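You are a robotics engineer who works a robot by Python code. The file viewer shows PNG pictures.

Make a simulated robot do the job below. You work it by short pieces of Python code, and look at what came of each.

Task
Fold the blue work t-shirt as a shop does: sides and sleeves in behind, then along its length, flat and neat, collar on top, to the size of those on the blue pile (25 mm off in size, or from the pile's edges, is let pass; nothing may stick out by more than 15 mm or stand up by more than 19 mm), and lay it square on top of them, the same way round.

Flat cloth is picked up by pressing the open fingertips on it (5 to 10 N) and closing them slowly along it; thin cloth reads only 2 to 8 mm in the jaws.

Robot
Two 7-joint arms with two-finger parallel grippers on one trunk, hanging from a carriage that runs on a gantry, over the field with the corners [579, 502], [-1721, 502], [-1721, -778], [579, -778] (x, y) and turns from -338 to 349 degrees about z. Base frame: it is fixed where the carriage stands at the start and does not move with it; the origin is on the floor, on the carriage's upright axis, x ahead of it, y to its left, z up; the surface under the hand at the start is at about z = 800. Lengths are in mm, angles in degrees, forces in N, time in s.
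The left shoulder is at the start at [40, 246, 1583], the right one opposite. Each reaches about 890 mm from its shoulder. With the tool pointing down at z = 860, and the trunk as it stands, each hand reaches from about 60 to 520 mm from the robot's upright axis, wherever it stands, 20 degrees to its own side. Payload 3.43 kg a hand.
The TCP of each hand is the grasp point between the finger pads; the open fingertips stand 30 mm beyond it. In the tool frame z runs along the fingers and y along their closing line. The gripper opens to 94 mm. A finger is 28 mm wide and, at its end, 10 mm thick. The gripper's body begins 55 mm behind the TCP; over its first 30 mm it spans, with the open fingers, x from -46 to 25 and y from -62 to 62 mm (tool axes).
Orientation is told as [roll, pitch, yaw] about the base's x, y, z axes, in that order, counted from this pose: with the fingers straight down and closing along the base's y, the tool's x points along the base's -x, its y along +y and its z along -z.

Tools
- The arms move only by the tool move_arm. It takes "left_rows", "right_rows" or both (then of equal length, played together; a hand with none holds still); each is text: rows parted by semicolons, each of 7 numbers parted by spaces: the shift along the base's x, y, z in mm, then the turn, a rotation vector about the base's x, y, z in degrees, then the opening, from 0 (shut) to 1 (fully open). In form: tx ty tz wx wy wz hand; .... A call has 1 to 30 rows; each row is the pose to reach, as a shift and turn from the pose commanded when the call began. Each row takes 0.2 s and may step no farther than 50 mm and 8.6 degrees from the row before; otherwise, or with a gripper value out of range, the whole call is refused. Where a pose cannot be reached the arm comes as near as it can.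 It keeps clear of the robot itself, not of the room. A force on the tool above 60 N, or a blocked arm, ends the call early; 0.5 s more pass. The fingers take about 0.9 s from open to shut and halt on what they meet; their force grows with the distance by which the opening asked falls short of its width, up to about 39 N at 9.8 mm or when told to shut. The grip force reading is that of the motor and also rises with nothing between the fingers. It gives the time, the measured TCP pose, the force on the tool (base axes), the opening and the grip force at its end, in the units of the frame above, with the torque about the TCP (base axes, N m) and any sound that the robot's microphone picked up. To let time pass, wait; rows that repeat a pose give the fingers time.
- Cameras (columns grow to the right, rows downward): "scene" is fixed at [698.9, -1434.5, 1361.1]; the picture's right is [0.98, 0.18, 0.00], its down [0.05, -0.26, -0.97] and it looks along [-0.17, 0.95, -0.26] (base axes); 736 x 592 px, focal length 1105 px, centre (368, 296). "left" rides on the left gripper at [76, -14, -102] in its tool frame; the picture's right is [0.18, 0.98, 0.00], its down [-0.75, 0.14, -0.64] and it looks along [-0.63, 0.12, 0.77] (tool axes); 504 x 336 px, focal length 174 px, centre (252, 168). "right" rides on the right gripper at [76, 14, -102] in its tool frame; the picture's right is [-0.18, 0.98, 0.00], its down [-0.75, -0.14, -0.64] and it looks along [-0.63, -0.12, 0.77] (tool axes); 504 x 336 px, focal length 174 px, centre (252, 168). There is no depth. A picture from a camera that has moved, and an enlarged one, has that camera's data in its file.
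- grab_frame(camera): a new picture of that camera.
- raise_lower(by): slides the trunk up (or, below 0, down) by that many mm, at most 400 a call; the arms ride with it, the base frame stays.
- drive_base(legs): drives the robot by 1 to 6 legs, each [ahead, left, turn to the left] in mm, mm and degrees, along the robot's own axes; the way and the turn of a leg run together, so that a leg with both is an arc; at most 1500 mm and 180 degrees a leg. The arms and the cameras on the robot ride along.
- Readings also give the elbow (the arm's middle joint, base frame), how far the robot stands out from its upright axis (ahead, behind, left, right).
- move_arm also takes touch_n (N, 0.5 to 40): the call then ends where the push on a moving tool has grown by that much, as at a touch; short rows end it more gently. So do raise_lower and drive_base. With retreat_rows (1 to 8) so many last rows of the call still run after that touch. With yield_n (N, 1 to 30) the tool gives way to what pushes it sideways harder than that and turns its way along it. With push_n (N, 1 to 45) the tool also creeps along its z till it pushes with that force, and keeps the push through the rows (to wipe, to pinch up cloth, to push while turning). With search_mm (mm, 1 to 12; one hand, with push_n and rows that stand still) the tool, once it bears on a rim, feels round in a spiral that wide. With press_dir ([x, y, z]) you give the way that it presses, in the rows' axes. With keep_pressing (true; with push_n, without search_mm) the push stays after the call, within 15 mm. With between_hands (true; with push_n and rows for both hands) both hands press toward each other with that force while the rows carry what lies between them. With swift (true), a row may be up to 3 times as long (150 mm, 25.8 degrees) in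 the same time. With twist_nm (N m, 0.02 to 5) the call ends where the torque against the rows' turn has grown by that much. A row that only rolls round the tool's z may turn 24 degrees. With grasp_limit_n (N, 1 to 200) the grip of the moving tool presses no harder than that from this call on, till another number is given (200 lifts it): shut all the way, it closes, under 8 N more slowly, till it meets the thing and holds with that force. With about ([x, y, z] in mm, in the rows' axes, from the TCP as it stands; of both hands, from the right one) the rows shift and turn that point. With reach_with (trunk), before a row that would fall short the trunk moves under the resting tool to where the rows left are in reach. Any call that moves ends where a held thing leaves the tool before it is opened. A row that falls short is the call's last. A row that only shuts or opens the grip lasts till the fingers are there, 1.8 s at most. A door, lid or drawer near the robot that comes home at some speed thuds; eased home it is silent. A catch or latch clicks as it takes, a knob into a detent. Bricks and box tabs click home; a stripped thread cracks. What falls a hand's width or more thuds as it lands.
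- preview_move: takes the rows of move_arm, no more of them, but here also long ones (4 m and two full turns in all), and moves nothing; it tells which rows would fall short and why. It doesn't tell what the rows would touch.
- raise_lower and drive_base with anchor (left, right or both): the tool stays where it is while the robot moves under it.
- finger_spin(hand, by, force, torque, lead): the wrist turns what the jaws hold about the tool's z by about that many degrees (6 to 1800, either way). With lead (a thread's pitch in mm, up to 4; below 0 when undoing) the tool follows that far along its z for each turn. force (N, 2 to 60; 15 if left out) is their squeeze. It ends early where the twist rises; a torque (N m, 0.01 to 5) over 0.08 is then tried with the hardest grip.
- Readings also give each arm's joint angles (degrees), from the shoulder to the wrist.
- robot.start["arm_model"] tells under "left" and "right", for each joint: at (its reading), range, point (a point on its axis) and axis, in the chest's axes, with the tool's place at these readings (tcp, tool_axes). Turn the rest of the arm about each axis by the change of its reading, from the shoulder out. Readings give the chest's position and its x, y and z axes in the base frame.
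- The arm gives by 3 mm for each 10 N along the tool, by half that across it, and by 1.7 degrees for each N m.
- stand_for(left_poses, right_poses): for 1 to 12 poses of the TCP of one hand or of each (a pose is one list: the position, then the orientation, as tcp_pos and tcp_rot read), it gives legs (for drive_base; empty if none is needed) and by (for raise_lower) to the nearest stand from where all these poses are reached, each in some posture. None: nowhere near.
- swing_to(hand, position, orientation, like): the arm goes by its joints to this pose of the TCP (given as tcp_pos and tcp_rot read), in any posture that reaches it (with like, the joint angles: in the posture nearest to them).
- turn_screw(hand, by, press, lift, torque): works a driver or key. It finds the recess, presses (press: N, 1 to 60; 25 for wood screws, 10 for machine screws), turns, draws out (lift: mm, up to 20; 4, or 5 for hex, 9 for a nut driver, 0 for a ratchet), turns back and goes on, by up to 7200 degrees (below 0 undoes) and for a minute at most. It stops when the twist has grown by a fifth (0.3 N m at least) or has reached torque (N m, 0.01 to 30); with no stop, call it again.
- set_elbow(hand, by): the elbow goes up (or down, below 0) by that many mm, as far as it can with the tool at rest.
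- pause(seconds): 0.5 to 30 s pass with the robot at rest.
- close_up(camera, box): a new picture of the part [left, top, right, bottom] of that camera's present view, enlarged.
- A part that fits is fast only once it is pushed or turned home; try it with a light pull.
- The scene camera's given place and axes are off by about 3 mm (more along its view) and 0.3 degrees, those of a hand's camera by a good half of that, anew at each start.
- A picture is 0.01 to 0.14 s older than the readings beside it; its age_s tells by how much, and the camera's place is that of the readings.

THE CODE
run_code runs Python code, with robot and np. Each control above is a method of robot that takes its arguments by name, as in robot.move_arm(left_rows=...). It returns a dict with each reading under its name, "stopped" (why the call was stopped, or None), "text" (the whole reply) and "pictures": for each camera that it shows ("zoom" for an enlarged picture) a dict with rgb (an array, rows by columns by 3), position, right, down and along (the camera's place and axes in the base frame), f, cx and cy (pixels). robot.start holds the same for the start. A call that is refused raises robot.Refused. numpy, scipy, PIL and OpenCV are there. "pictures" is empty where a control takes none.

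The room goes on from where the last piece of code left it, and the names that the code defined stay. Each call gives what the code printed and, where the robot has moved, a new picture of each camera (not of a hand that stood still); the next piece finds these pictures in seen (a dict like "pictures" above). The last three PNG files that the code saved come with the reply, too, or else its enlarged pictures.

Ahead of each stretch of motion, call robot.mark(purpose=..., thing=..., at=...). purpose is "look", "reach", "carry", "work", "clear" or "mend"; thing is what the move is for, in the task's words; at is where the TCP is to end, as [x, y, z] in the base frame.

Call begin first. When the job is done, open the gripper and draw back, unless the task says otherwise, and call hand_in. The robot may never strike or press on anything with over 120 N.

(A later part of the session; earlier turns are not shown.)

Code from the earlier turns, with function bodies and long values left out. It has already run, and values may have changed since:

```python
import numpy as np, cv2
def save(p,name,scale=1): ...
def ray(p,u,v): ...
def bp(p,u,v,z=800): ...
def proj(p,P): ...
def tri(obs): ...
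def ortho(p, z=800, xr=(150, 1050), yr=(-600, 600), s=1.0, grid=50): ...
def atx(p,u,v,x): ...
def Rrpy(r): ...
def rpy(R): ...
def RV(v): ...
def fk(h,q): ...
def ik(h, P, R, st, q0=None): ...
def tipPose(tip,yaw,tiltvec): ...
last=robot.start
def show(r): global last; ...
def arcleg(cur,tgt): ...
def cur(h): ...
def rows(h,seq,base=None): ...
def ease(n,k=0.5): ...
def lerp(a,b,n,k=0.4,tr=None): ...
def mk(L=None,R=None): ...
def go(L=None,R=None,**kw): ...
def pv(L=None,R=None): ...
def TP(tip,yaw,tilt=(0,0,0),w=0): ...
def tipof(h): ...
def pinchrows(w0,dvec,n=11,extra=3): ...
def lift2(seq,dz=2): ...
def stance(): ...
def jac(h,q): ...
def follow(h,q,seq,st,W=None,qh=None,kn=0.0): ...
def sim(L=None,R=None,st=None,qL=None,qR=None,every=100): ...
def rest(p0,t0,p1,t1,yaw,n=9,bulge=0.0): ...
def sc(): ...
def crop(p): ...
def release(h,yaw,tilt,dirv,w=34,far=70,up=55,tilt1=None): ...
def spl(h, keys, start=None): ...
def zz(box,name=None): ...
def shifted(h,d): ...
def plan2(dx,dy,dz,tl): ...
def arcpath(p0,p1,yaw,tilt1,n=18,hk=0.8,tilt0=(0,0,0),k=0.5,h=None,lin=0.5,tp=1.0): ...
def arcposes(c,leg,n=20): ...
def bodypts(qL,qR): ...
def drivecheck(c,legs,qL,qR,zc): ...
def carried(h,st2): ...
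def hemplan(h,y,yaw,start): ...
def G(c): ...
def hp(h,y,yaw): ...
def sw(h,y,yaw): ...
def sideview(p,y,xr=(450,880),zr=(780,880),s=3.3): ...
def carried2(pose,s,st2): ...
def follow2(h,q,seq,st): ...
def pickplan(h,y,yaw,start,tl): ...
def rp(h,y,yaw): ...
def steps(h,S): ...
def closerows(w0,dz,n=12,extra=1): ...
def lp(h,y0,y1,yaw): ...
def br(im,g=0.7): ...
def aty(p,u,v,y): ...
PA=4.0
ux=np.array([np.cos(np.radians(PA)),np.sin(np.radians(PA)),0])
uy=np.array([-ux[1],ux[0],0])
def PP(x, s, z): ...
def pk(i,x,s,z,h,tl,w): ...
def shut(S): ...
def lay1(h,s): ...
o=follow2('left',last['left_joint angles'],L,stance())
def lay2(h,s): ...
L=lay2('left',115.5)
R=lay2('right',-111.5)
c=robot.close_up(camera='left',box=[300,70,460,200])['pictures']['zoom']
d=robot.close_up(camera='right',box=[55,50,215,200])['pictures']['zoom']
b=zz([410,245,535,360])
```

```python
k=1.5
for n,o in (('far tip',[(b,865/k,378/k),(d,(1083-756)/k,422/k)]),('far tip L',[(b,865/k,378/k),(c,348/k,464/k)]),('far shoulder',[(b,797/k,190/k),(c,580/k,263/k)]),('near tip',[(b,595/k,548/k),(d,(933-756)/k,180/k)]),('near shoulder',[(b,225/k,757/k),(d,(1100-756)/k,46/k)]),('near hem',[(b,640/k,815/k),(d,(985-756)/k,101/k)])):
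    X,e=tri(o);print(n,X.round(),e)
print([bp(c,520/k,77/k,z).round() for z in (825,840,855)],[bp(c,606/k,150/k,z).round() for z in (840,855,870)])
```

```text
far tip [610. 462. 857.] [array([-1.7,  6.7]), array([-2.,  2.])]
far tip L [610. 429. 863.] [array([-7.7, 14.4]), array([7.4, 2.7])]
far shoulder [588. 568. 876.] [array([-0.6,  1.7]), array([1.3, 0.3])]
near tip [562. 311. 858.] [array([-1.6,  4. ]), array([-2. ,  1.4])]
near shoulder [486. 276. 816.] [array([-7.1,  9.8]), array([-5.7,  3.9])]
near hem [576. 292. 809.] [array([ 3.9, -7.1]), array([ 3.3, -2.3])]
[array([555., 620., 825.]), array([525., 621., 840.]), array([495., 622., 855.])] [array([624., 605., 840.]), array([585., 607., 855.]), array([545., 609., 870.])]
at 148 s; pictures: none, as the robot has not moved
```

```python
def up1(h,s): return shut(spl(h,[pk(2,292,s,895,h,-20,0),pk(8,370,s,1000,h,-18,0),pk(16,490,s,1150,h,-18,0),pk(21,535,s,1222,h,-19,0),pk(23,540,s,1236,h,-20,0)]))
L=up1('left',115.5);R=up1('right',-111.5)
print(steps('left',L),steps('right',R));q=sim(L,R)
b0=last['robot x, y, heading'];leg=arcleg(b0,[570,-25,180]);print(leg)
drivecheck(b0,[leg],q['left'],q['right'],1620)
if 'every row' in pv(L,R):
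    robot.mark(purpose='mend',thing='blue work t-shirt, back to the table',at=[490,-140,860])
    r=go(L,R)
    a=zz([380,50,620,370]);save(br(a['rgb']),'o1.png',1.4)
```

```text
(np.float64(25.6), np.float64(0.5)) (np.float64(25.6), np.float64(0.5))
left end q [  35.   39.  -85.  134.   70. -109.  -71.] margin [39. 46. 58. 10.  2.  6. 83.] max x elbow/J5/J6 [368. 398. 457.] elbow end [ 368.  870. 1389.] min elbow z 1315.0
right end q [   2.  -25.  -27.  125.  130.  -50. -209.] margin [ 35.  -2.  80.  19. -46.  38. -37.] max x elbow/J5/J6 [264. 479. 473.] elbow end [ 264.  342. 1320.] min elbow z 1280.0
[-715.8195473700503, -589.2482004816968, 177.6]
base x 81.0 570.0 y -92.0 429.0
   left_elbow max x [ 367.  871. 1389.] max y 871.0 end [ 365. -459. 1389.]
   left_wrist max x [ 455.  568. 1443.] max y 576.0 end [ 290. -153. 1443.]
   left_tip max x [ 530.  574. 1236.] max y 602.0 end [ 214. -155. 1236.]
   left_cam max x [ 478.  665. 1360.] max y 675.0 end [ 262. -249. 1360.]
   right_elbow max x [ 491.   65. 1320.] max y 342.0 end [ 491.   65. 1320.]
   right_wrist max x [ 471.  342. 1443.] max y 370.0 end [ 283.   74. 1443.]
   right_tip max x [ 546.  347. 1236.] max y 424.0 end [ 208.   72. 1236.]
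   right_cam max x [ 508.  249. 1360.] max y 341.0 end [ 250.  168. 1360.]
every row is in reach
t 153.0 stopped None base [180.3, 428.7, 2.4] chest [181.7, 427.9, 1619.4]
  left [520.4, 572.6, 1264.2] [19.5, -0.2, -85.9] F [-0.8, -0.1, -0.2] w 6.6 g 21.1 q [24.3, 37.9, -72.8, 134.6, 58.2, -107.8, -69.4] el [330.0, 865.0, 1363.0]
  right [536.3, 346.0, 1263.5] [-19.7, 0.1, 94.2] F [-1.8, 0.6, 0.1] w 6.8 g 18.1 q [30.7, 33.1, -79.3, 131.0, 61.4, -109.3, -70.9] el [397.0, 31.0, 1364.0]
at 154 s; pictures: scene, right, left, o1.png
```

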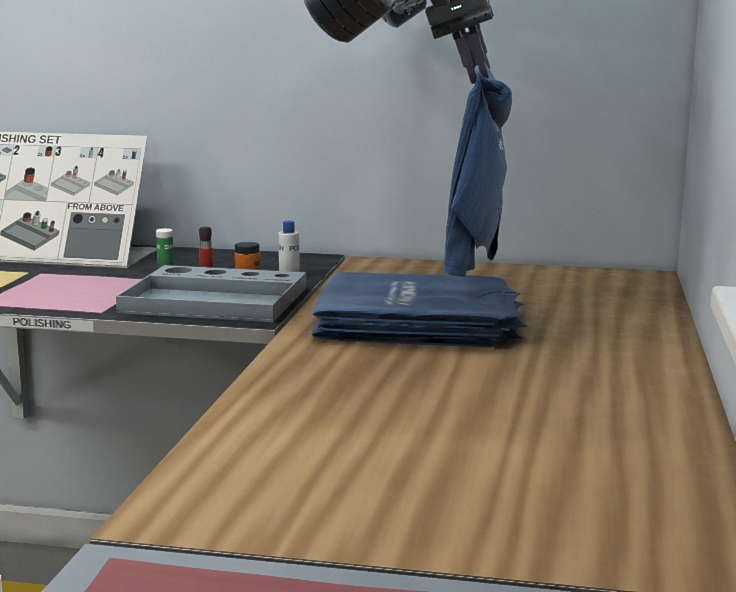

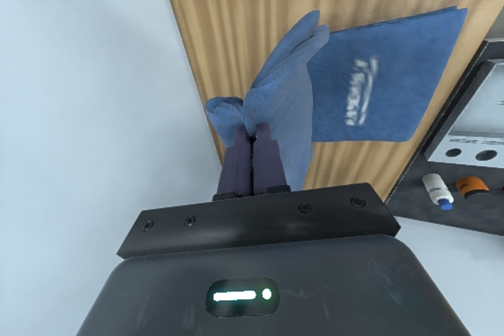

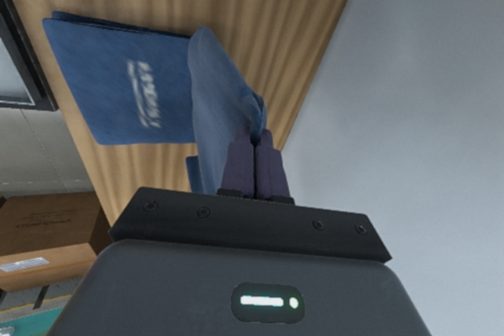

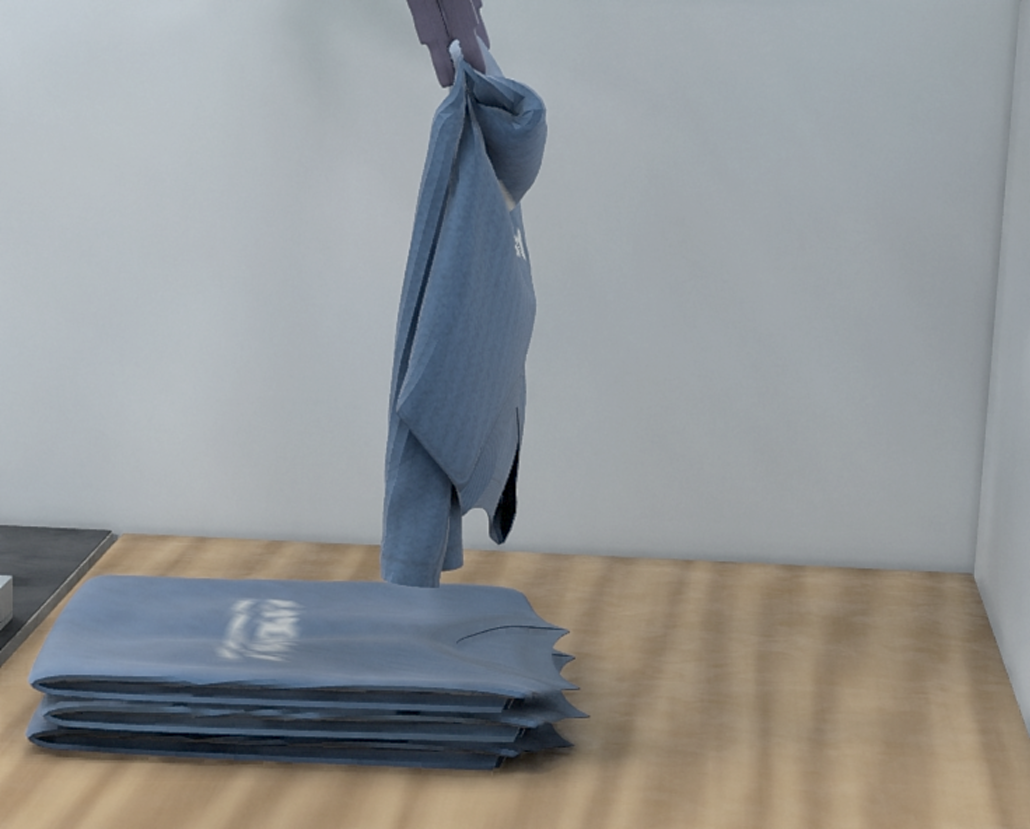

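```python
print([l for l in last['text'].split('\n') if 'leant' in l or 'stop' in l or 'stands' in l])
b0=last['robot x, y, heading'];leg=arcleg(b0,[566,-22,180]);print(leg)
drivecheck(b0,[leg],last['left_joint angles'],last['right_joint angles'],1620)
r=show(robot.drive_base(legs=[leg]));print([l for l in last['text'].split('\n') if 'leant' in l or 'stop' in l or 'cut' in l])
YC=-25
def lay3(h,y,yaw): return shut(spl(h,[(3,[185,y,1195],yaw,[0,20,0],0),(8,[150,y,1085],yaw,[0,20,0],0),(12,[190,y,1010],yaw,[0,22,0],0),(19,[330,y,915],yaw,[0,25,0],0),(25,[455,y,852],yaw,[0,28,0],0),(29,[490,y,828],yaw,[0,30,0],0)]))
L=lay3('left',YC-115.5,90);R=lay3('right',YC+111.5,-90)
print(steps('left',L),steps('right',R));sim(L,R);pv(L,R)
```

```text
['stands out: [380.0, 90.0, 500.0, 480.0]', 'stops so far: 1']
[-711.0401311256446, -583.1461853164327, 177.6]
base x 82.0 566.0 y -89.0 429.0
   left_elbow max x [ 400. -453. 1363.] max y 866.0 end [ 400. -453. 1363.]
   left_wrist max x [ 456.  570. 1444.] max y 578.0 end [ 285. -152. 1444.]
   left_tip max x [ 529.  575. 1236.] max y 604.0 end [ 211. -153. 1236.]
   left_cam max x [ 478.  667. 1361.] max y 677.0 end [ 258. -247. 1361.]
   right_elbow max x [ 554.  194. 1365.] max y 383.0 end [ 367.  383. 1365.]
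   right_wrist max x [ 471.  343. 1443.] max y 371.0 end [ 279.   76. 1443.]
   right_tip max x [ 545.  348. 1236.] max y 425.0 end [ 205.   74. 1236.]
   right_cam max x [ 508.  250. 1360.] max y 344.0 end [ 247.  170. 1360.]
t 161.5 stopped None base [556.7, -23.0, 179.7] chest [558.3, -24.1, 1619.5]
  left [213.0, -152.2, 1263.9] [20.0, -0.2, 91.2] F [0.0, 0.1, 1.1] w 6.6 g 21.5 q [24.4, 38.1, -73.2, 134.7, 57.9, -107.1, -68.9] el [390.0, -455.0, 1363.0]
  right [207.9, 75.0, 1263.2] [-19.6, -0.1, -88.5] F [-0.2, 1.2, -0.8] w 5.8 g 19.3 q [30.4, 33.1, -78.9, 130.9, 61.6, -109.2, -71.4] el [364.0, 383.0, 1363.0]
['stops so far: 1', 'cut short: leg 1']
(np.float64(26.5), np.float64(0.5)) (np.float64(26.5), np.float64(0.5))
left end q [-41.  -4. -20.  65.  21.   4. -85.] margin [24. 17. 74. 12. 16.  9. 59.] max x elbow/J5/J6 [721. 634. 600.] elbow end [ 714. -236. 1345.] min elbow z 1280.0
right end q [-41.  -5. -20.  65.  20.   4. -87.] margin [24. 15. 69. 14.  9.  8. 55.] max x elbow/J5/J6 [723. 634. 600.] elbow end [ 716.  180. 1345.] min elbow z 1280.0
every row is in reach
at 162 s; pictures: scene, right, left
```

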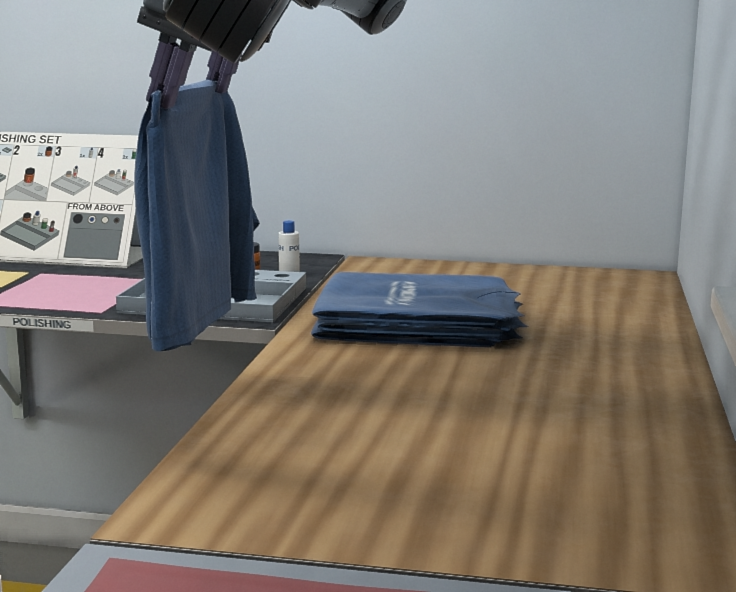

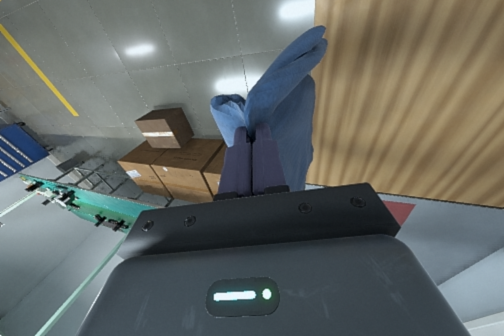

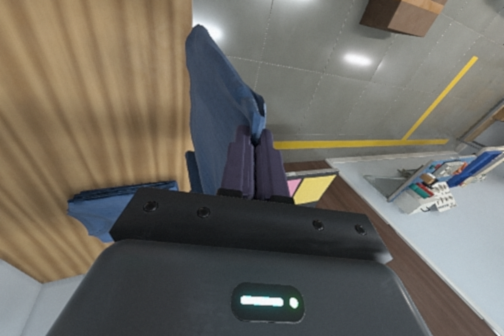

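```python
robot.mark(purpose='mend',thing='blue work t-shirt, back to the table',at=list(L[-1][0]))
r=go(L,R)
a=zz([120,300,480,520]);save(br(a['rgb']),'o1.png',1.5)
gl,gr=G('left'),G('right')
save(np.hstack([ortho(gr,815,xr=(130,560),yr=(-150,250),s=1.8),ortho(gl,815,xr=(130,560),yr=(-280,120),s=1.8)]),'o3.png')
```

```text
t 168.7 stopped None base [556.8, -23.0, 179.7] chest [558.4, -24.2, 1619.0]
  left [504.8, -140.6, 854.2] [29.8, 0.2, 90.0] F [-0.2, 0.8, 3.7] w 6.6 g 21.4 q [-40.6, -3.8, -21.3, 65.2, 21.7, 3.5, -84.5] el [714.0, -238.0, 1344.0]
  right [505.1, 86.6, 853.9] [-29.9, 0.2, -90.1] F [-0.2, 0.4, 0.0] w 6.0 g 19.1 q [-39.8, -3.2, -23.5, 64.5, 23.2, 3.1, -83.4] el [714.0, 190.0, 1341.0]
at 169 s; pictures: scene, right, left, o1.png, o3.png
```

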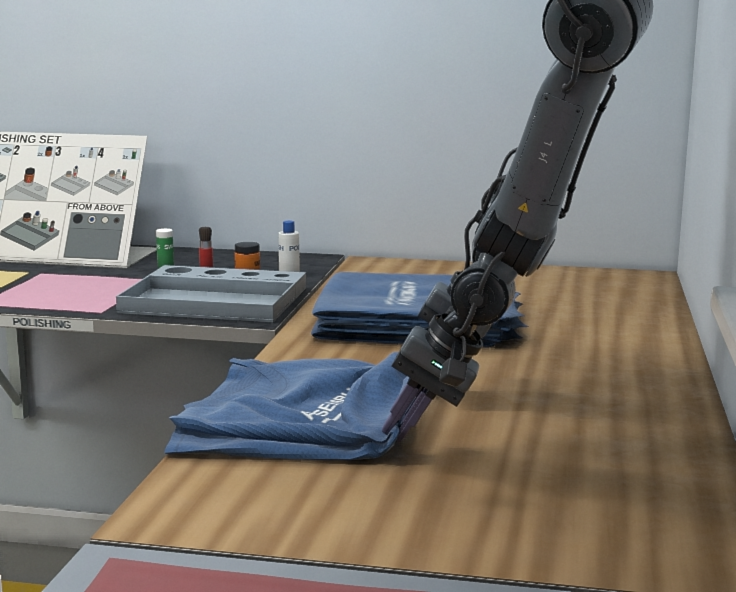

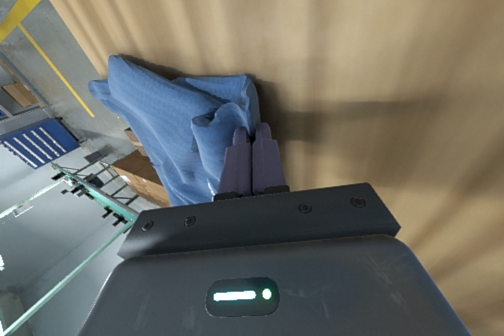

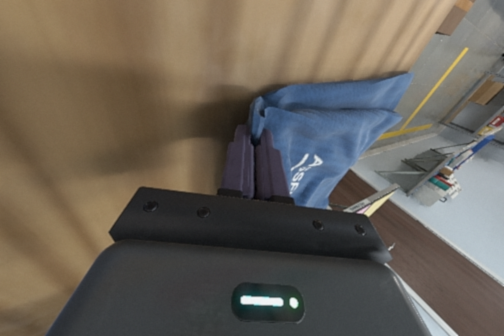

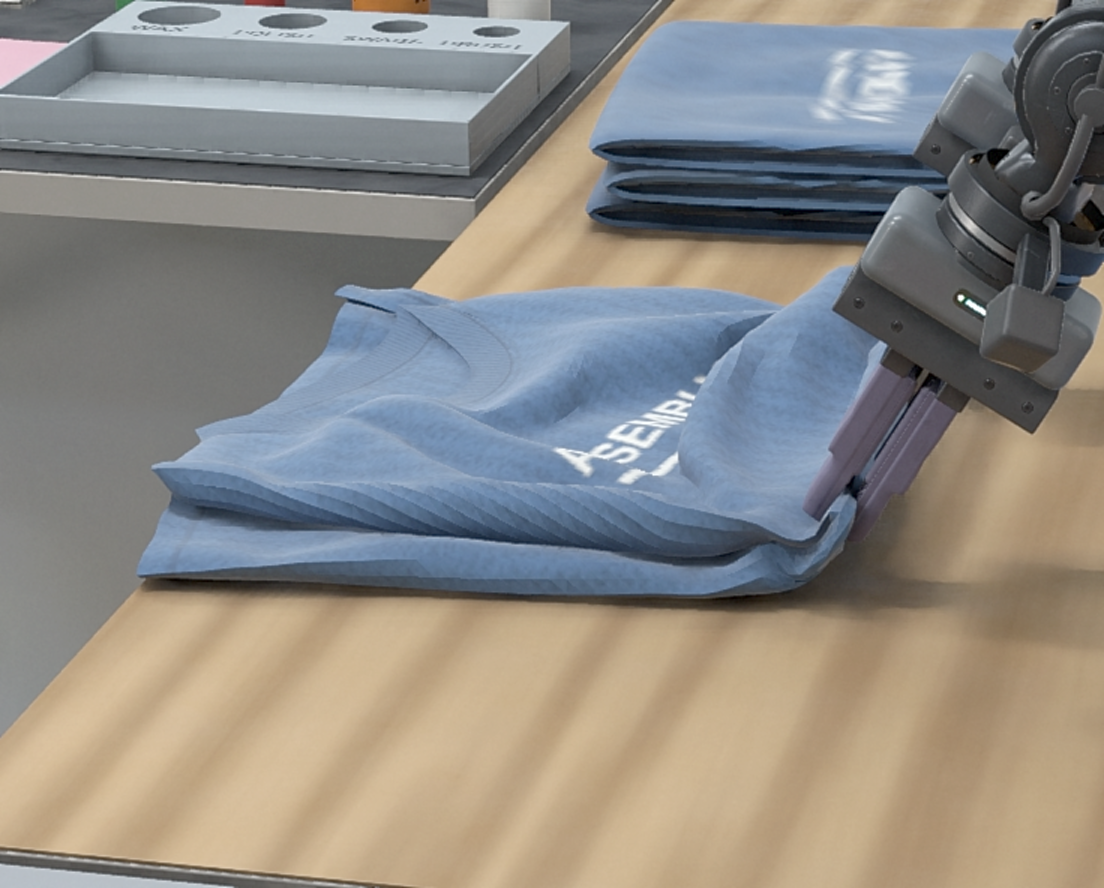

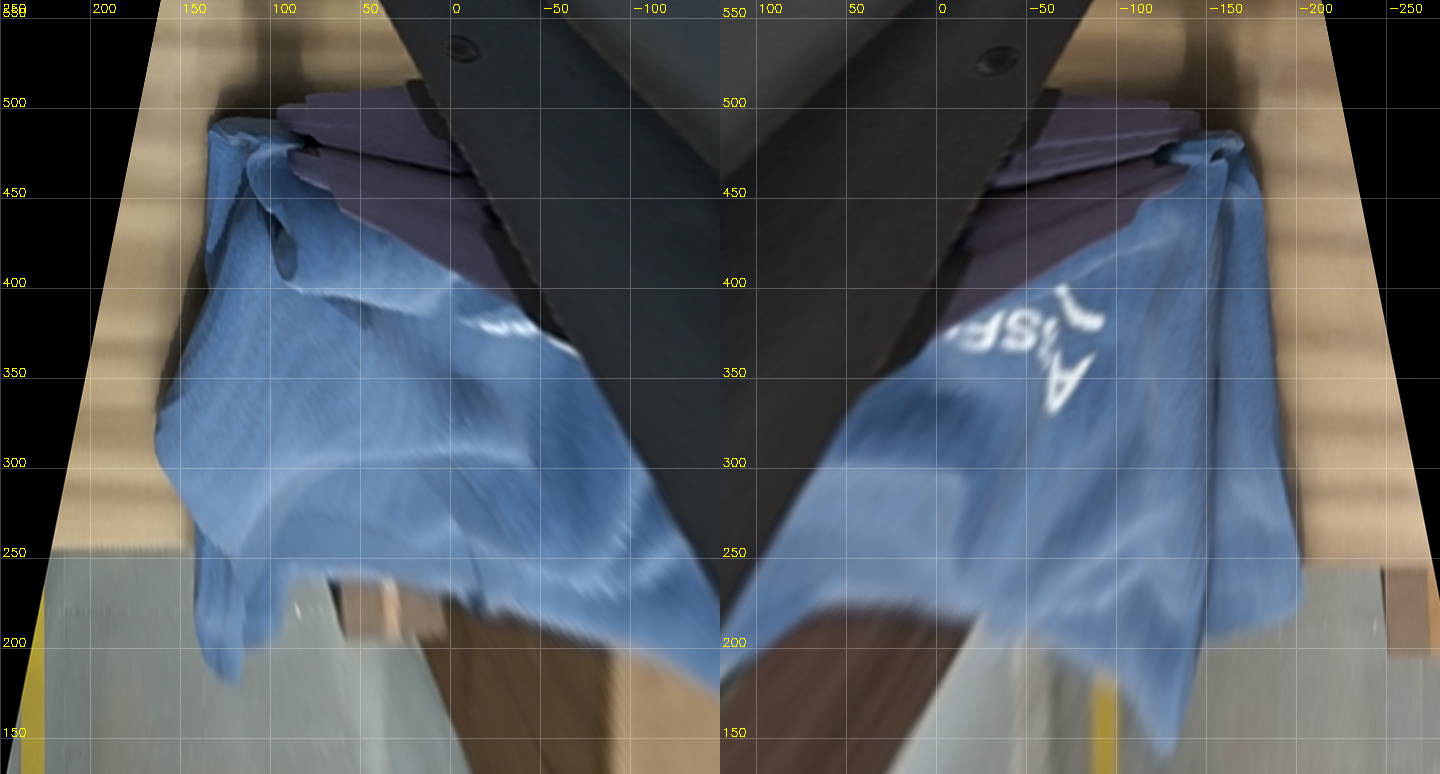

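```python
def rel3(h,y,yaw): return spl(h,[(2,[492,y,832],yaw,[0,30,0],26),(5,[510,y,862],yaw,[0,28,0],36),(9,[495,y,940],yaw,[0,18,0],36),(16,[350,y,1040],yaw,[0,4,0],34),(19,[310,y,1052],yaw,[0,0,0],34)])
L=rel3('left',YC-115.5,90);R=rel3('right',YC+111.5,-90)
print(steps('left',L),steps('right',R));sim(L,R)
if 'every row' in pv(L,R):
    robot.mark(purpose='clear',thing='blue work t-shirt',at=list(L[-1][0]))
    r=go(L,R)
    a=zz([140,320,440,500]);save(br(a['rgb']),'o1.png',1.6)
    gl,gr=G('left'),G('right');m1=(gl,gr,a)
    save(np.hstack([ortho(gr,825,xr=(130,560),yr=(-150,250),s=1.8),ortho(gl,825,xr=(130,560),yr=(-280,120),s=1.8)]),'o3.png')
    b0=last['robot x, y, heading'];leg=arcleg(b0,[250,-10,0]);print(leg)
    drivecheck(b0,[leg],last['left_joint angles'],last['right_joint angles'],1620)
```

```text
(np.float64(31.0), np.float64(2.5)) (np.float64(31.0), np.float64(2.5))
left end q [ -16.  -14.  -25.  105.  108.  -70. -177.] margin [ 10.   9. 115.  28. -24.  44.  -5.] max x elbow/J5/J6 [783. 652. 613.] elbow end [ 578. -174. 1298.] min elbow z 1298.0
right end q [ -15.  -15.  -26.  104.  108.  -69. -176.] margin [ 11.   8. 114.  29. -24.  45.  -4.] max x elbow/J5/J6 [782. 653. 613.] elbow end [ 578.  123. 1299.] min elbow z 1298.0
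every row is in reach
t 175.6 stopped None base [556.8, -23.0, 179.7] chest [558.5, -24.1, 1619.8]
  left [309.9, -140.6, 1082.2] [0.1, -0.2, 90.0] F [-0.2, -0.3, -0.2] w 34.8 g 0.1 q [-16.5, 16.7, -42.3, 114.4, 41.3, -91.2, -86.1] el [588.0, -347.0, 1296.0]
  right [310.2, 86.2, 1082.0] [-0.2, 0.0, -90.0] F [-0.2, -0.3, 1.2] w 34.8 g 0.1 q [-17.5, 16.0, -39.8, 114.5, 27.0, -91.0, -75.0] el [597.0, 296.0, 1297.0]
[19.126753795054857, 481.1704839174176, -179.7]
base x 250.0 557.0 y -169.0 -10.0
   left_elbow max x [ 587. -347. 1297.] max y 313.0 end [ 218.  313. 1297.]
   left_wrist max x [ 497.  109. 1272.] max y 140.0 end [ 497.  109. 1272.]
   left_tip max x [ 498.  108. 1052.] max y 140.0 end [ 498.  108. 1052.]
   left_cam max x [ 497.  203. 1184.] max y 222.0 end [ 497.  203. 1184.]
   right_elbow max x [ 770.  -44. 1297.] max y 297.0 end [ 213. -330. 1297.]
   right_wrist max x [ 543.  -22. 1272.] max y 123.0 end [ 498. -119. 1272.]
   right_tip max x [ 543.  -21. 1052.] max y 124.0 end [ 499. -119. 1052.]
   right_cam max x [ 623.  -21. 1184.] max y 203.0 end [ 499. -214. 1184.]
at 176 s; pictures: scene, right, left, o1.png, o3.png
```

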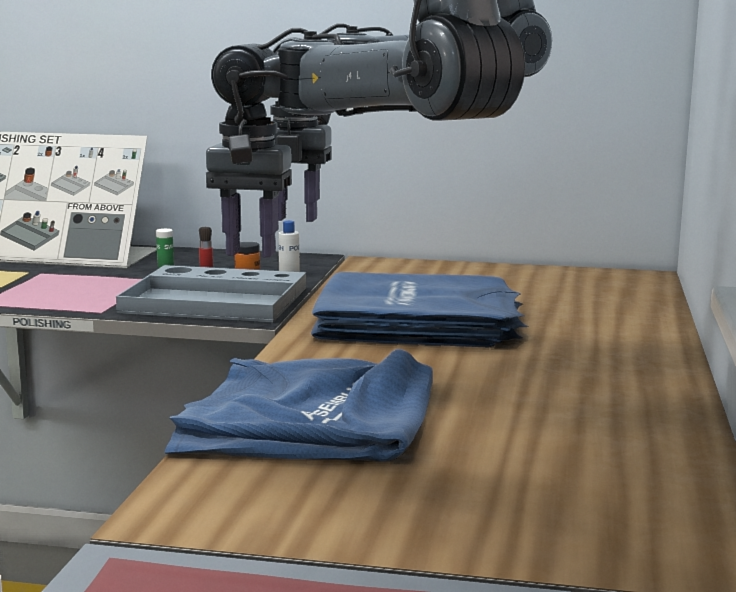

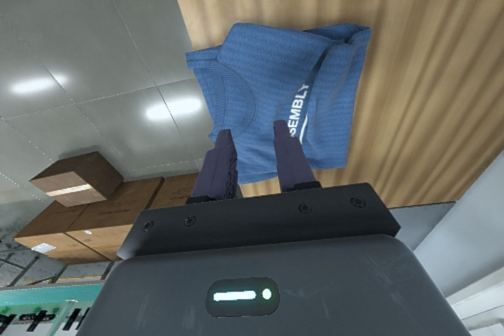

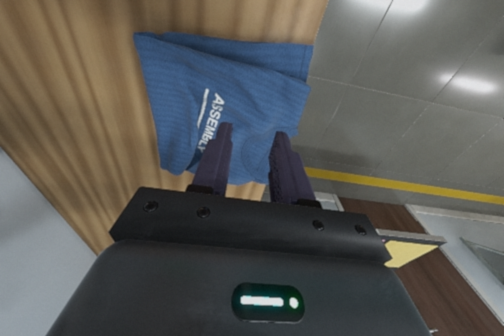

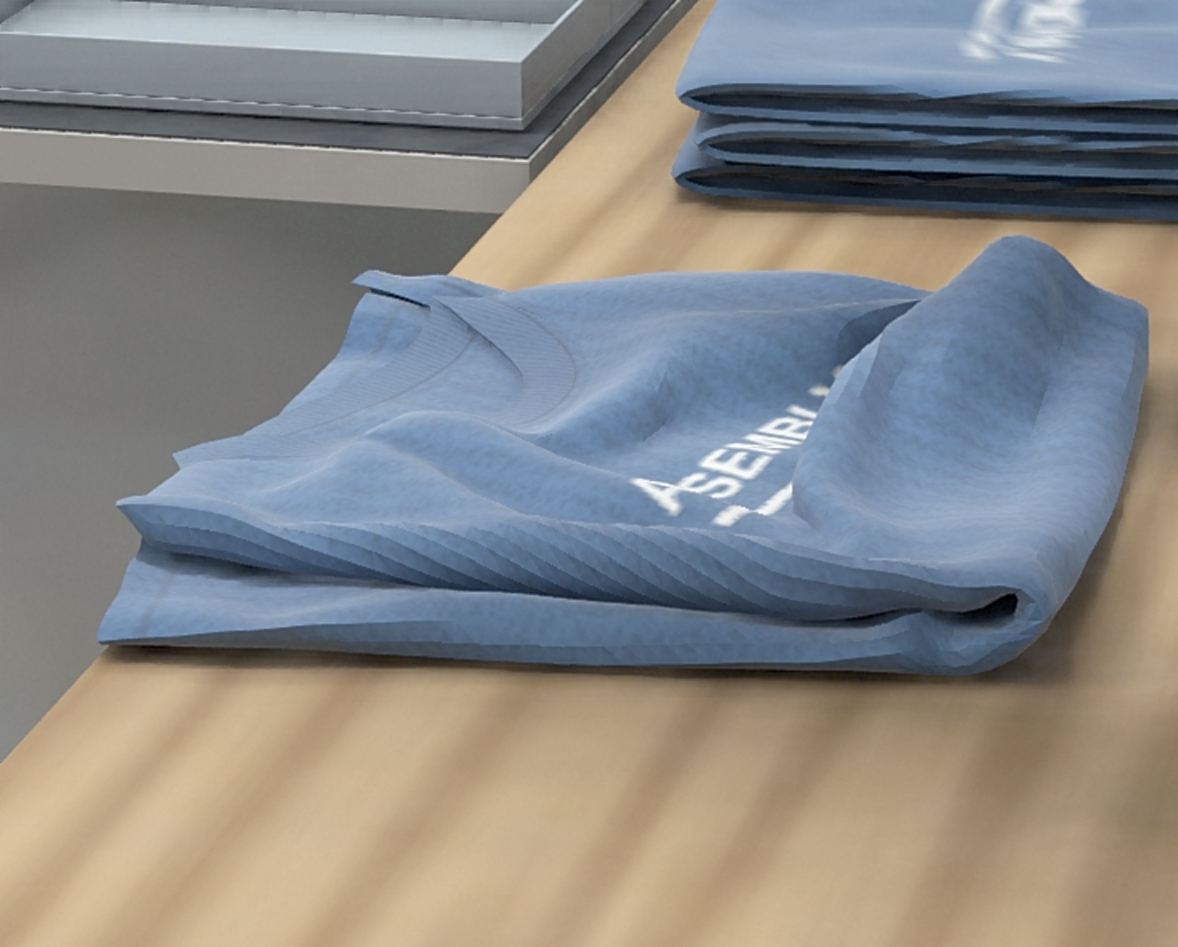

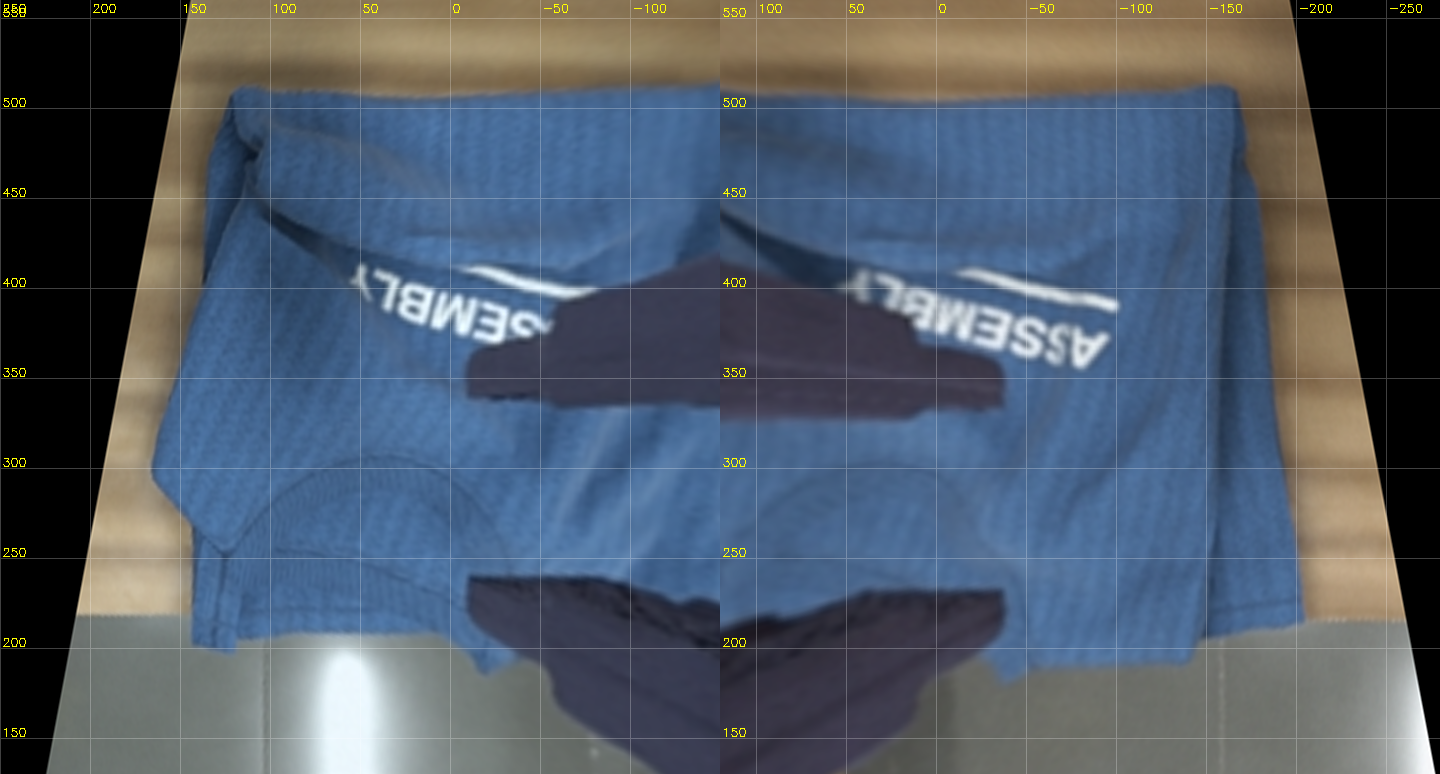

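```python
robot.mark(purpose='mend',thing='blue work t-shirt, both shoulders',at=[299,130,843])
show(robot.drive_base(legs=[arcleg(last['robot x, y, heading'],[250,-12,0])]))
show(robot.raise_lower(by=-145))
L=spl('left',[(7,[330,128,880],-108,[0,0,0],36),(10,[299,130,848],-110,[0,0,0],36)])
R=spl('right',[(7,[275,-92,880],90,[0,0,0],36),(10,[230,-85,848],90,[0,0,0],36)])
print(steps('left',L),steps('right',R));q=sim(L,R)
if 'every row' in pv(L,R):
    r=go(L,R)
    gl,gr=G('left'),G('right')
    save(np.hstack([ortho(gl,822,xr=(170,400),yr=(20,220),s=3),ortho(gr,826,xr=(170,400),yr=(-200,0),s=3)]),'o3.png')
```

```text
t 183.3 stopped None base [255.3, -6.6, -2.5] chest [254.8, -6.8, 1619.8]
  left [507.2, 99.8, 1081.9] [0.1, -0.2, -92.2] F [-0.4, 0.8, 1.7] w 34.8 g 0.1 q [-16.5, 16.7, -42.4, 114.4, 41.4, -91.1, -86.0] el [237.0, 318.0, 1296.0]
  right [498.6, -127.0, 1082.1] [-0.2, -0.1, 87.8] F [0.4, -1.1, -0.3] w 34.8 g 0.2 q [-17.7, 15.9, -39.5, 114.6, 27.0, -90.9, -75.3] el [203.0, -325.0, 1297.0]
t 185.6 stopped None base [255.3, -6.7, -2.4] chest [254.7, -6.9, 1475.2]
  left [506.7, 99.7, 937.0] [0.1, -0.2, -92.2] F [0.3, -0.4, 1.9] w 34.8 g 0.0 q [-16.5, 16.7, -42.5, 114.3, 41.5, -91.0, -86.1] el [237.0, 318.0, 1152.0]
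  right [498.4, -126.8, 937.7] [-0.2, -0.1, 87.8] F [-0.4, -1.7, -0.6] w 34.8 g 0.1 q [-17.6, 16.0, -39.8, 114.6, 27.6, -90.9, -75.5] el [204.0, -325.0, 1152.0]
(np.float64(34.9), np.float64(2.3)) (np.float64(42.7), np.float64(0.3))
left end q [-38.  32. -54. 115.  36. -65. -82.] margin [28. 43. 91. 22. 41. 26. 87.] max x elbow/J5/J6 [218. 395. 472.] elbow end [ 142.  401. 1226.] min elbow z 1163.0
right end q [  -4.   33. -104.  110.   45.  -74.  -34.] margin [ 46.  44.  42.  23.  38.  26. 102.] max x elbow/J5/J6 [265. 381. 456.] elbow end [ 249. -411. 1175.] min elbow z 1163.0
every row is in reach
t 188.1 stopped None base [255.3, -6.7, -2.4] chest [254.8, -6.8, 1475.0]
  left [298.9, 130.7, 877.6] [0.1, 0.0, -109.9] F [-0.8, -0.6, 2.2] w 34.8 g 0.1 q [-37.7, 32.0, -54.1, 115.5, 35.9, -64.9, -81.5] el [144.0, 403.0, 1226.0]
  right [230.1, -84.9, 877.4] [-0.1, 0.0, 89.9] F [-0.2, 1.3, -1.1] w 34.8 g 0.0 q [-3.8, 32.8, -104.2, 109.6, 45.3, -73.8, -34.4] el [249.0, -411.0, 1175.0]
at 188 s; pictures: scene, right, left, o3.png
```

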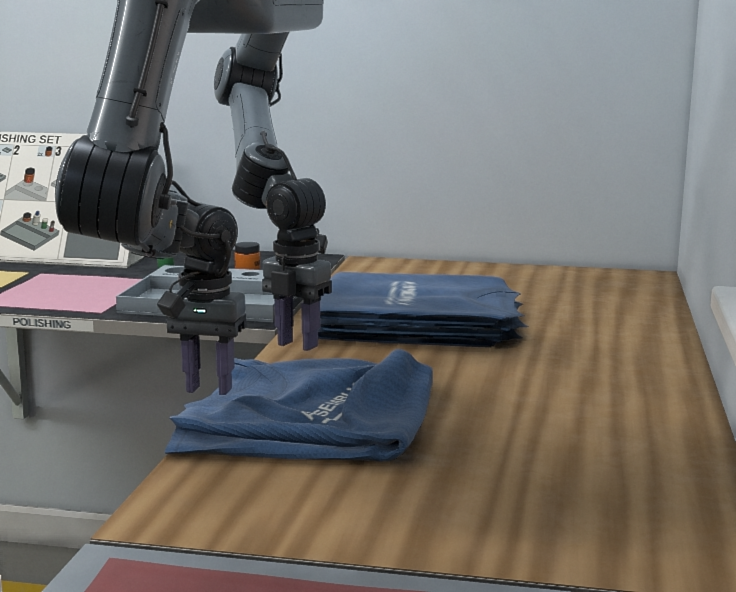

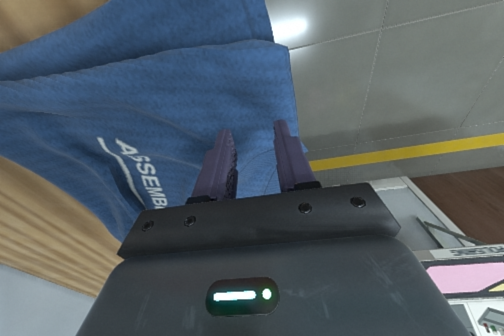

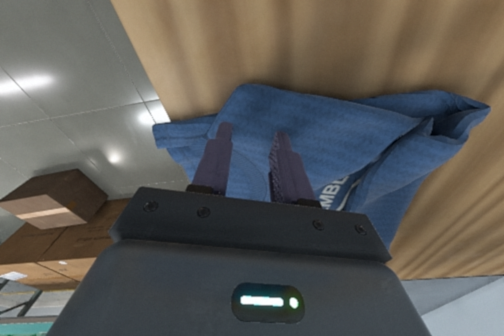

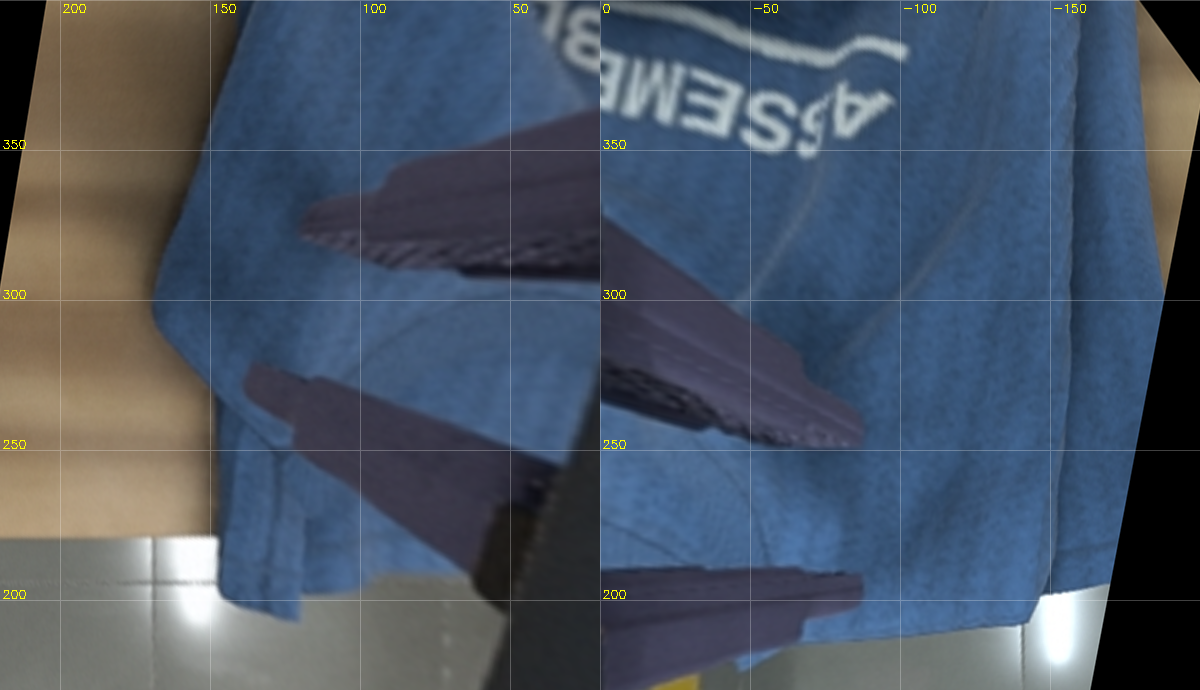

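```python
zs_=(838,828,820,815,812,811)
r=go([TP([300,126,z],-110,w=36) for z in zs_],[TP([231,-86,z],90,w=36) for z in zs_])
a=zz([150,340,330,470]);save(br(a['rgb']),'o1.png')
```

```text
t 189.6 stopped None base [255.3, -6.6, -2.4] chest [254.8, -6.8, 1475.0]
  left [300.4, 125.7, 842.1] [0.2, 0.0, -109.8] F [-1.2, 1.1, 5.5] w 34.8 g 0.0 q [-37.4, 28.2, -50.3, 108.3, 28.4, -61.1, -78.0] el [140.0, 384.0, 1217.0]
  right [231.2, -86.4, 841.1] [0.0, 0.0, 89.9] F [-0.1, -1.4, 0.7] w 34.8 g 0.2 q [-10.0, 32.3, -93.9, 103.2, 34.2, -68.0, -31.3] el [222.0, -407.0, 1177.0]
at 190 s; pictures: scene, right, left, o1.png
```

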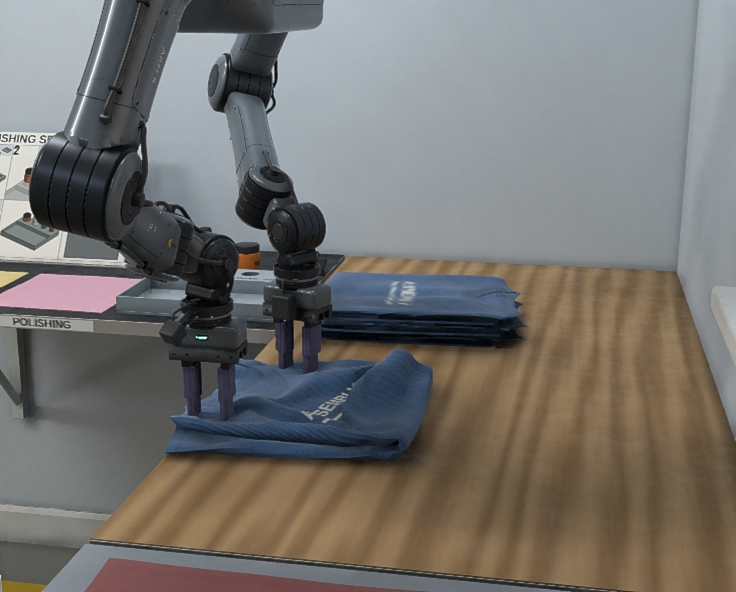

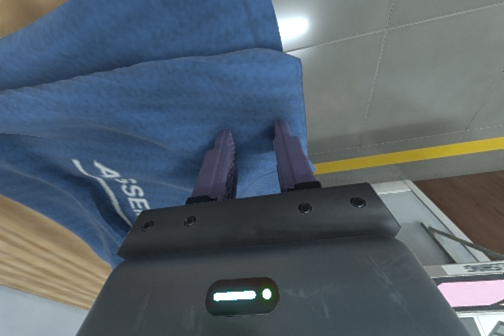

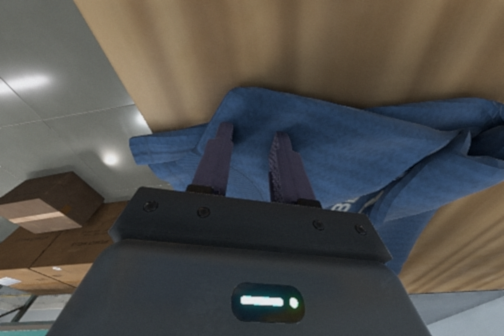

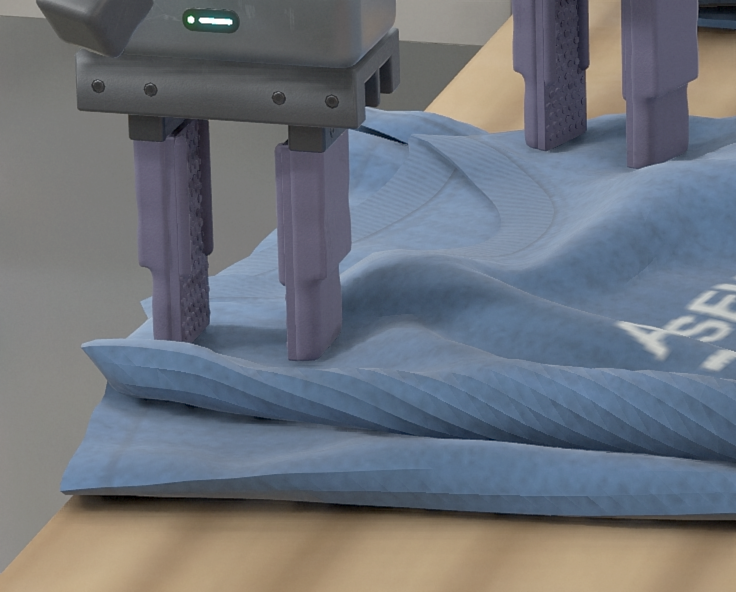

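```python
def closerows(w0,dz,d=(0,0,0),n=9,extra=1):
    out=[]
    for i in range(1,n+3):
        w=w0*(1-max(0,i-2)/n);s=(w0-max(w,6))/2;v=np.array(d,float)*s+[0,0,dz*min(1,i/2)]
        out.append('%.2f %.2f %.2f 0 0 0 %.4f'%(v[0],v[1],v[2],w/94))
    return '; '.join(out+[out[-1]]*extra)
r=show(robot.move_arm(left_rows=closerows(36,0,(0.94,-0.34,0)),right_rows=closerows(36,-3.5,(1,0,0)),grasp_limit_n=15))
a=zz([150,340,330,470]);save(br(a['rgb']),'o1.png')
c=robot.close_up(camera='left',box=[170,70,350,190])['pictures']['zoom'];d=robot.close_up(camera='right',box=[170,70,350,190])['pictures']['zoom']
save(br(np.hstack([c['rgb'],d['rgb']])),'o2.png',1.4)
```

```text
t 193.6 stopped None base [255.3, -6.7, -2.4] chest [254.7, -6.8, 1474.3]
  left [314.2, 120.7, 842.3] [0.0, -0.1, -110.2] F [-1.2, 0.8, 3.3] w 2.4 g 16.6 q [-36.5, 26.7, -48.8, 108.3, 27.1, -62.9, -79.1] el [142.0, 376.0, 1210.0]
  right [245.7, -86.1, 837.8] [0.3, 0.0, 90.3] F [-1.3, -0.4, 1.2] w 5.6 g 16.7 q [-11.0, 32.4, -89.5, 103.4, 29.3, -68.3, -30.9] el [220.0, -407.0, 1177.0]
at 196 s; pictures: scene, right, left, o1.png, o2.png
```

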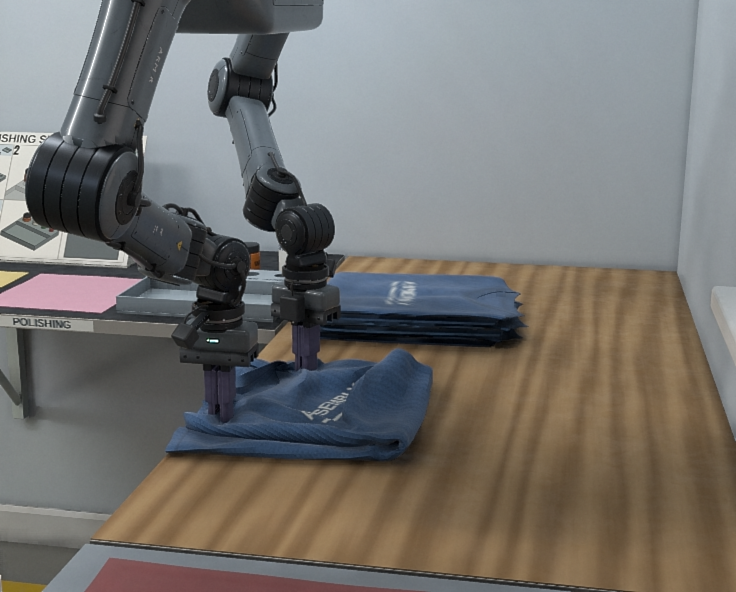

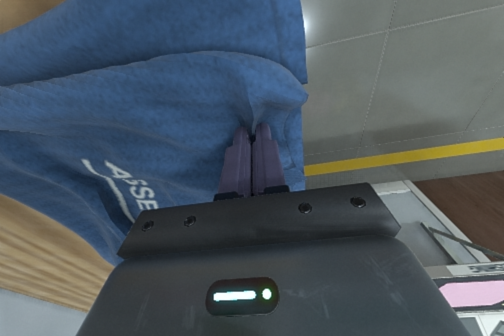

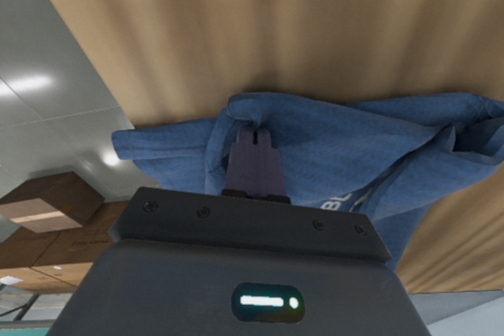

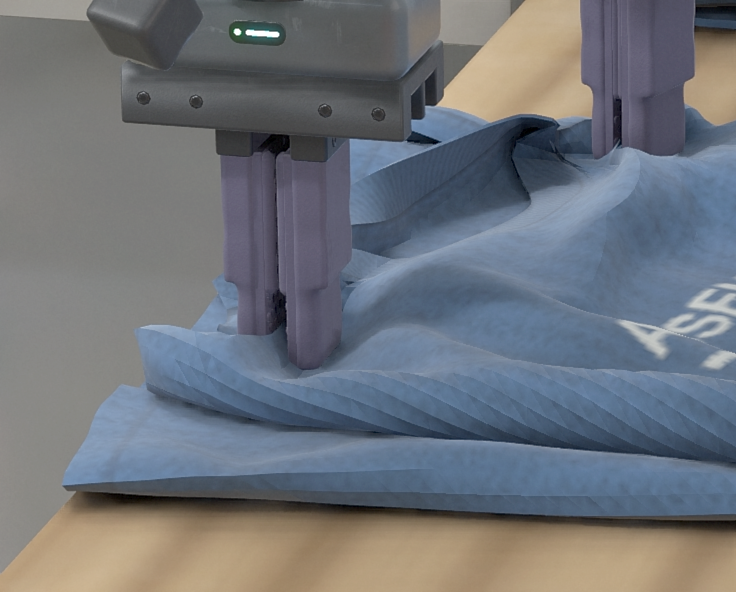

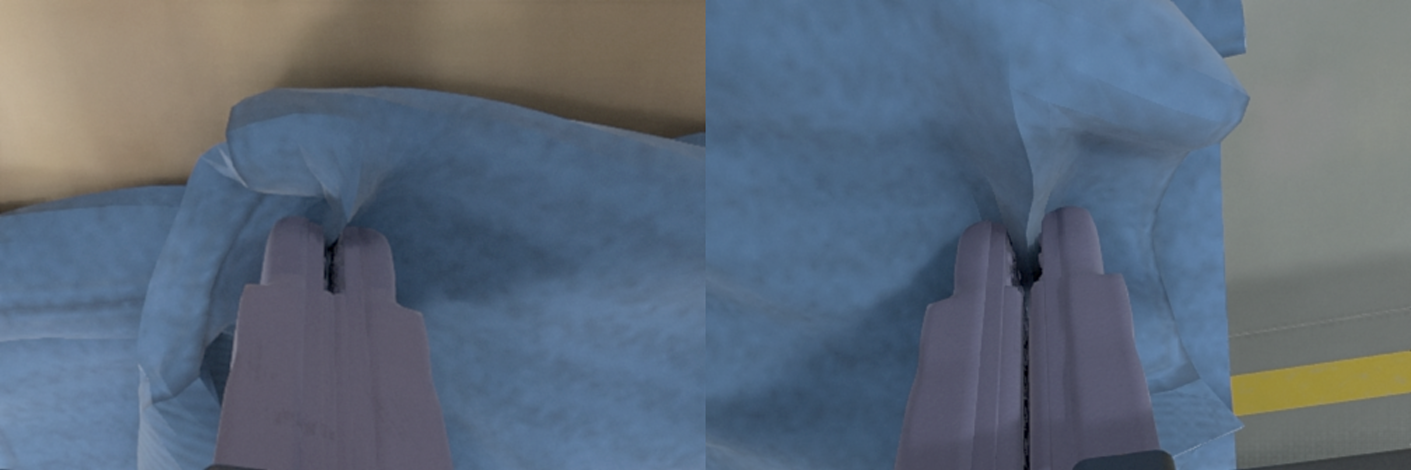

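```python
L=shut(spl('left',[(2,[315,120,824],-110,[0,0,0],0),(7,[335,112,895],-104,[0,-2,0],0),(14,[420,96,1005],-94,[0,-10,0],0),(20,[520,90,1065],-90,[0,-16,0],0),(22,[545,89,1068],-90,[0,-17,0],0)]))
R=shut(spl('right',[(2,[247,-87,821],90,[0,0,0],0),(7,[290,-104,893],90,[0,-2,0],0),(14,[402,-130,1000],90,[0,-10,0],0),(20,[515,-141,1058],90,[0,-16,0],0),(22,[541,-143,1061],90,[0,-17,0],0)]))
print(steps('left',L),steps('right',R));q=sim(L,R)
if 'every row' in pv(L,R):
    robot.mark(purpose='mend',thing='blue work t-shirt, collar half opened out',at=[831,89,844])
    r=go(L,R)
    a=zz([150,150,600,500]);save(br(a['rgb']),'o1.png',1.5)
```

```text
(np.float64(21.1), np.float64(1.8)) (np.float64(23.3), np.float64(1.1))
left end q [  56.   32. -121.  137.   84. -110.  -54.] margin [30. 50.  9.  3. -6.  5. 77.] max x elbow/J5/J6 [556. 432. 481.] elbow end [ 555.  382. 1293.] min elbow z 1180.0
right end q [  32.   41.  -95.  138.   66. -103.  -65.] margin [ 56.  56.  25.   2.  18.  12. 107.] max x elbow/J5/J6 [420. 416. 477.] elbow end [ 420. -460. 1240.] min elbow z 1177.0
every row is in reach
t 206.4 stopped None base [255.3, -6.7, -2.4] chest [254.9, -6.8, 1474.5]
  left [536.9, 88.8, 1095.2] [16.8, 0.1, -89.7] F [-1.1, 0.1, 0.7] w 2.4 g 16.5 q [1.1, 33.7, -56.2, 139.0, 15.7, -103.8, -40.3] el [336.0, 402.0, 1179.0]
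  right [532.7, -142.7, 1089.2] [-17.2, -0.2, 89.7] F [-1.5, 0.0, -1.1] w 5.6 g 16.6 q [33.4, 41.0, -96.0, 138.0, 67.9, -103.1, -64.7] el [424.0, -460.0, 1242.0]
at 207 s; pictures: scene, right, left, o1.png
```

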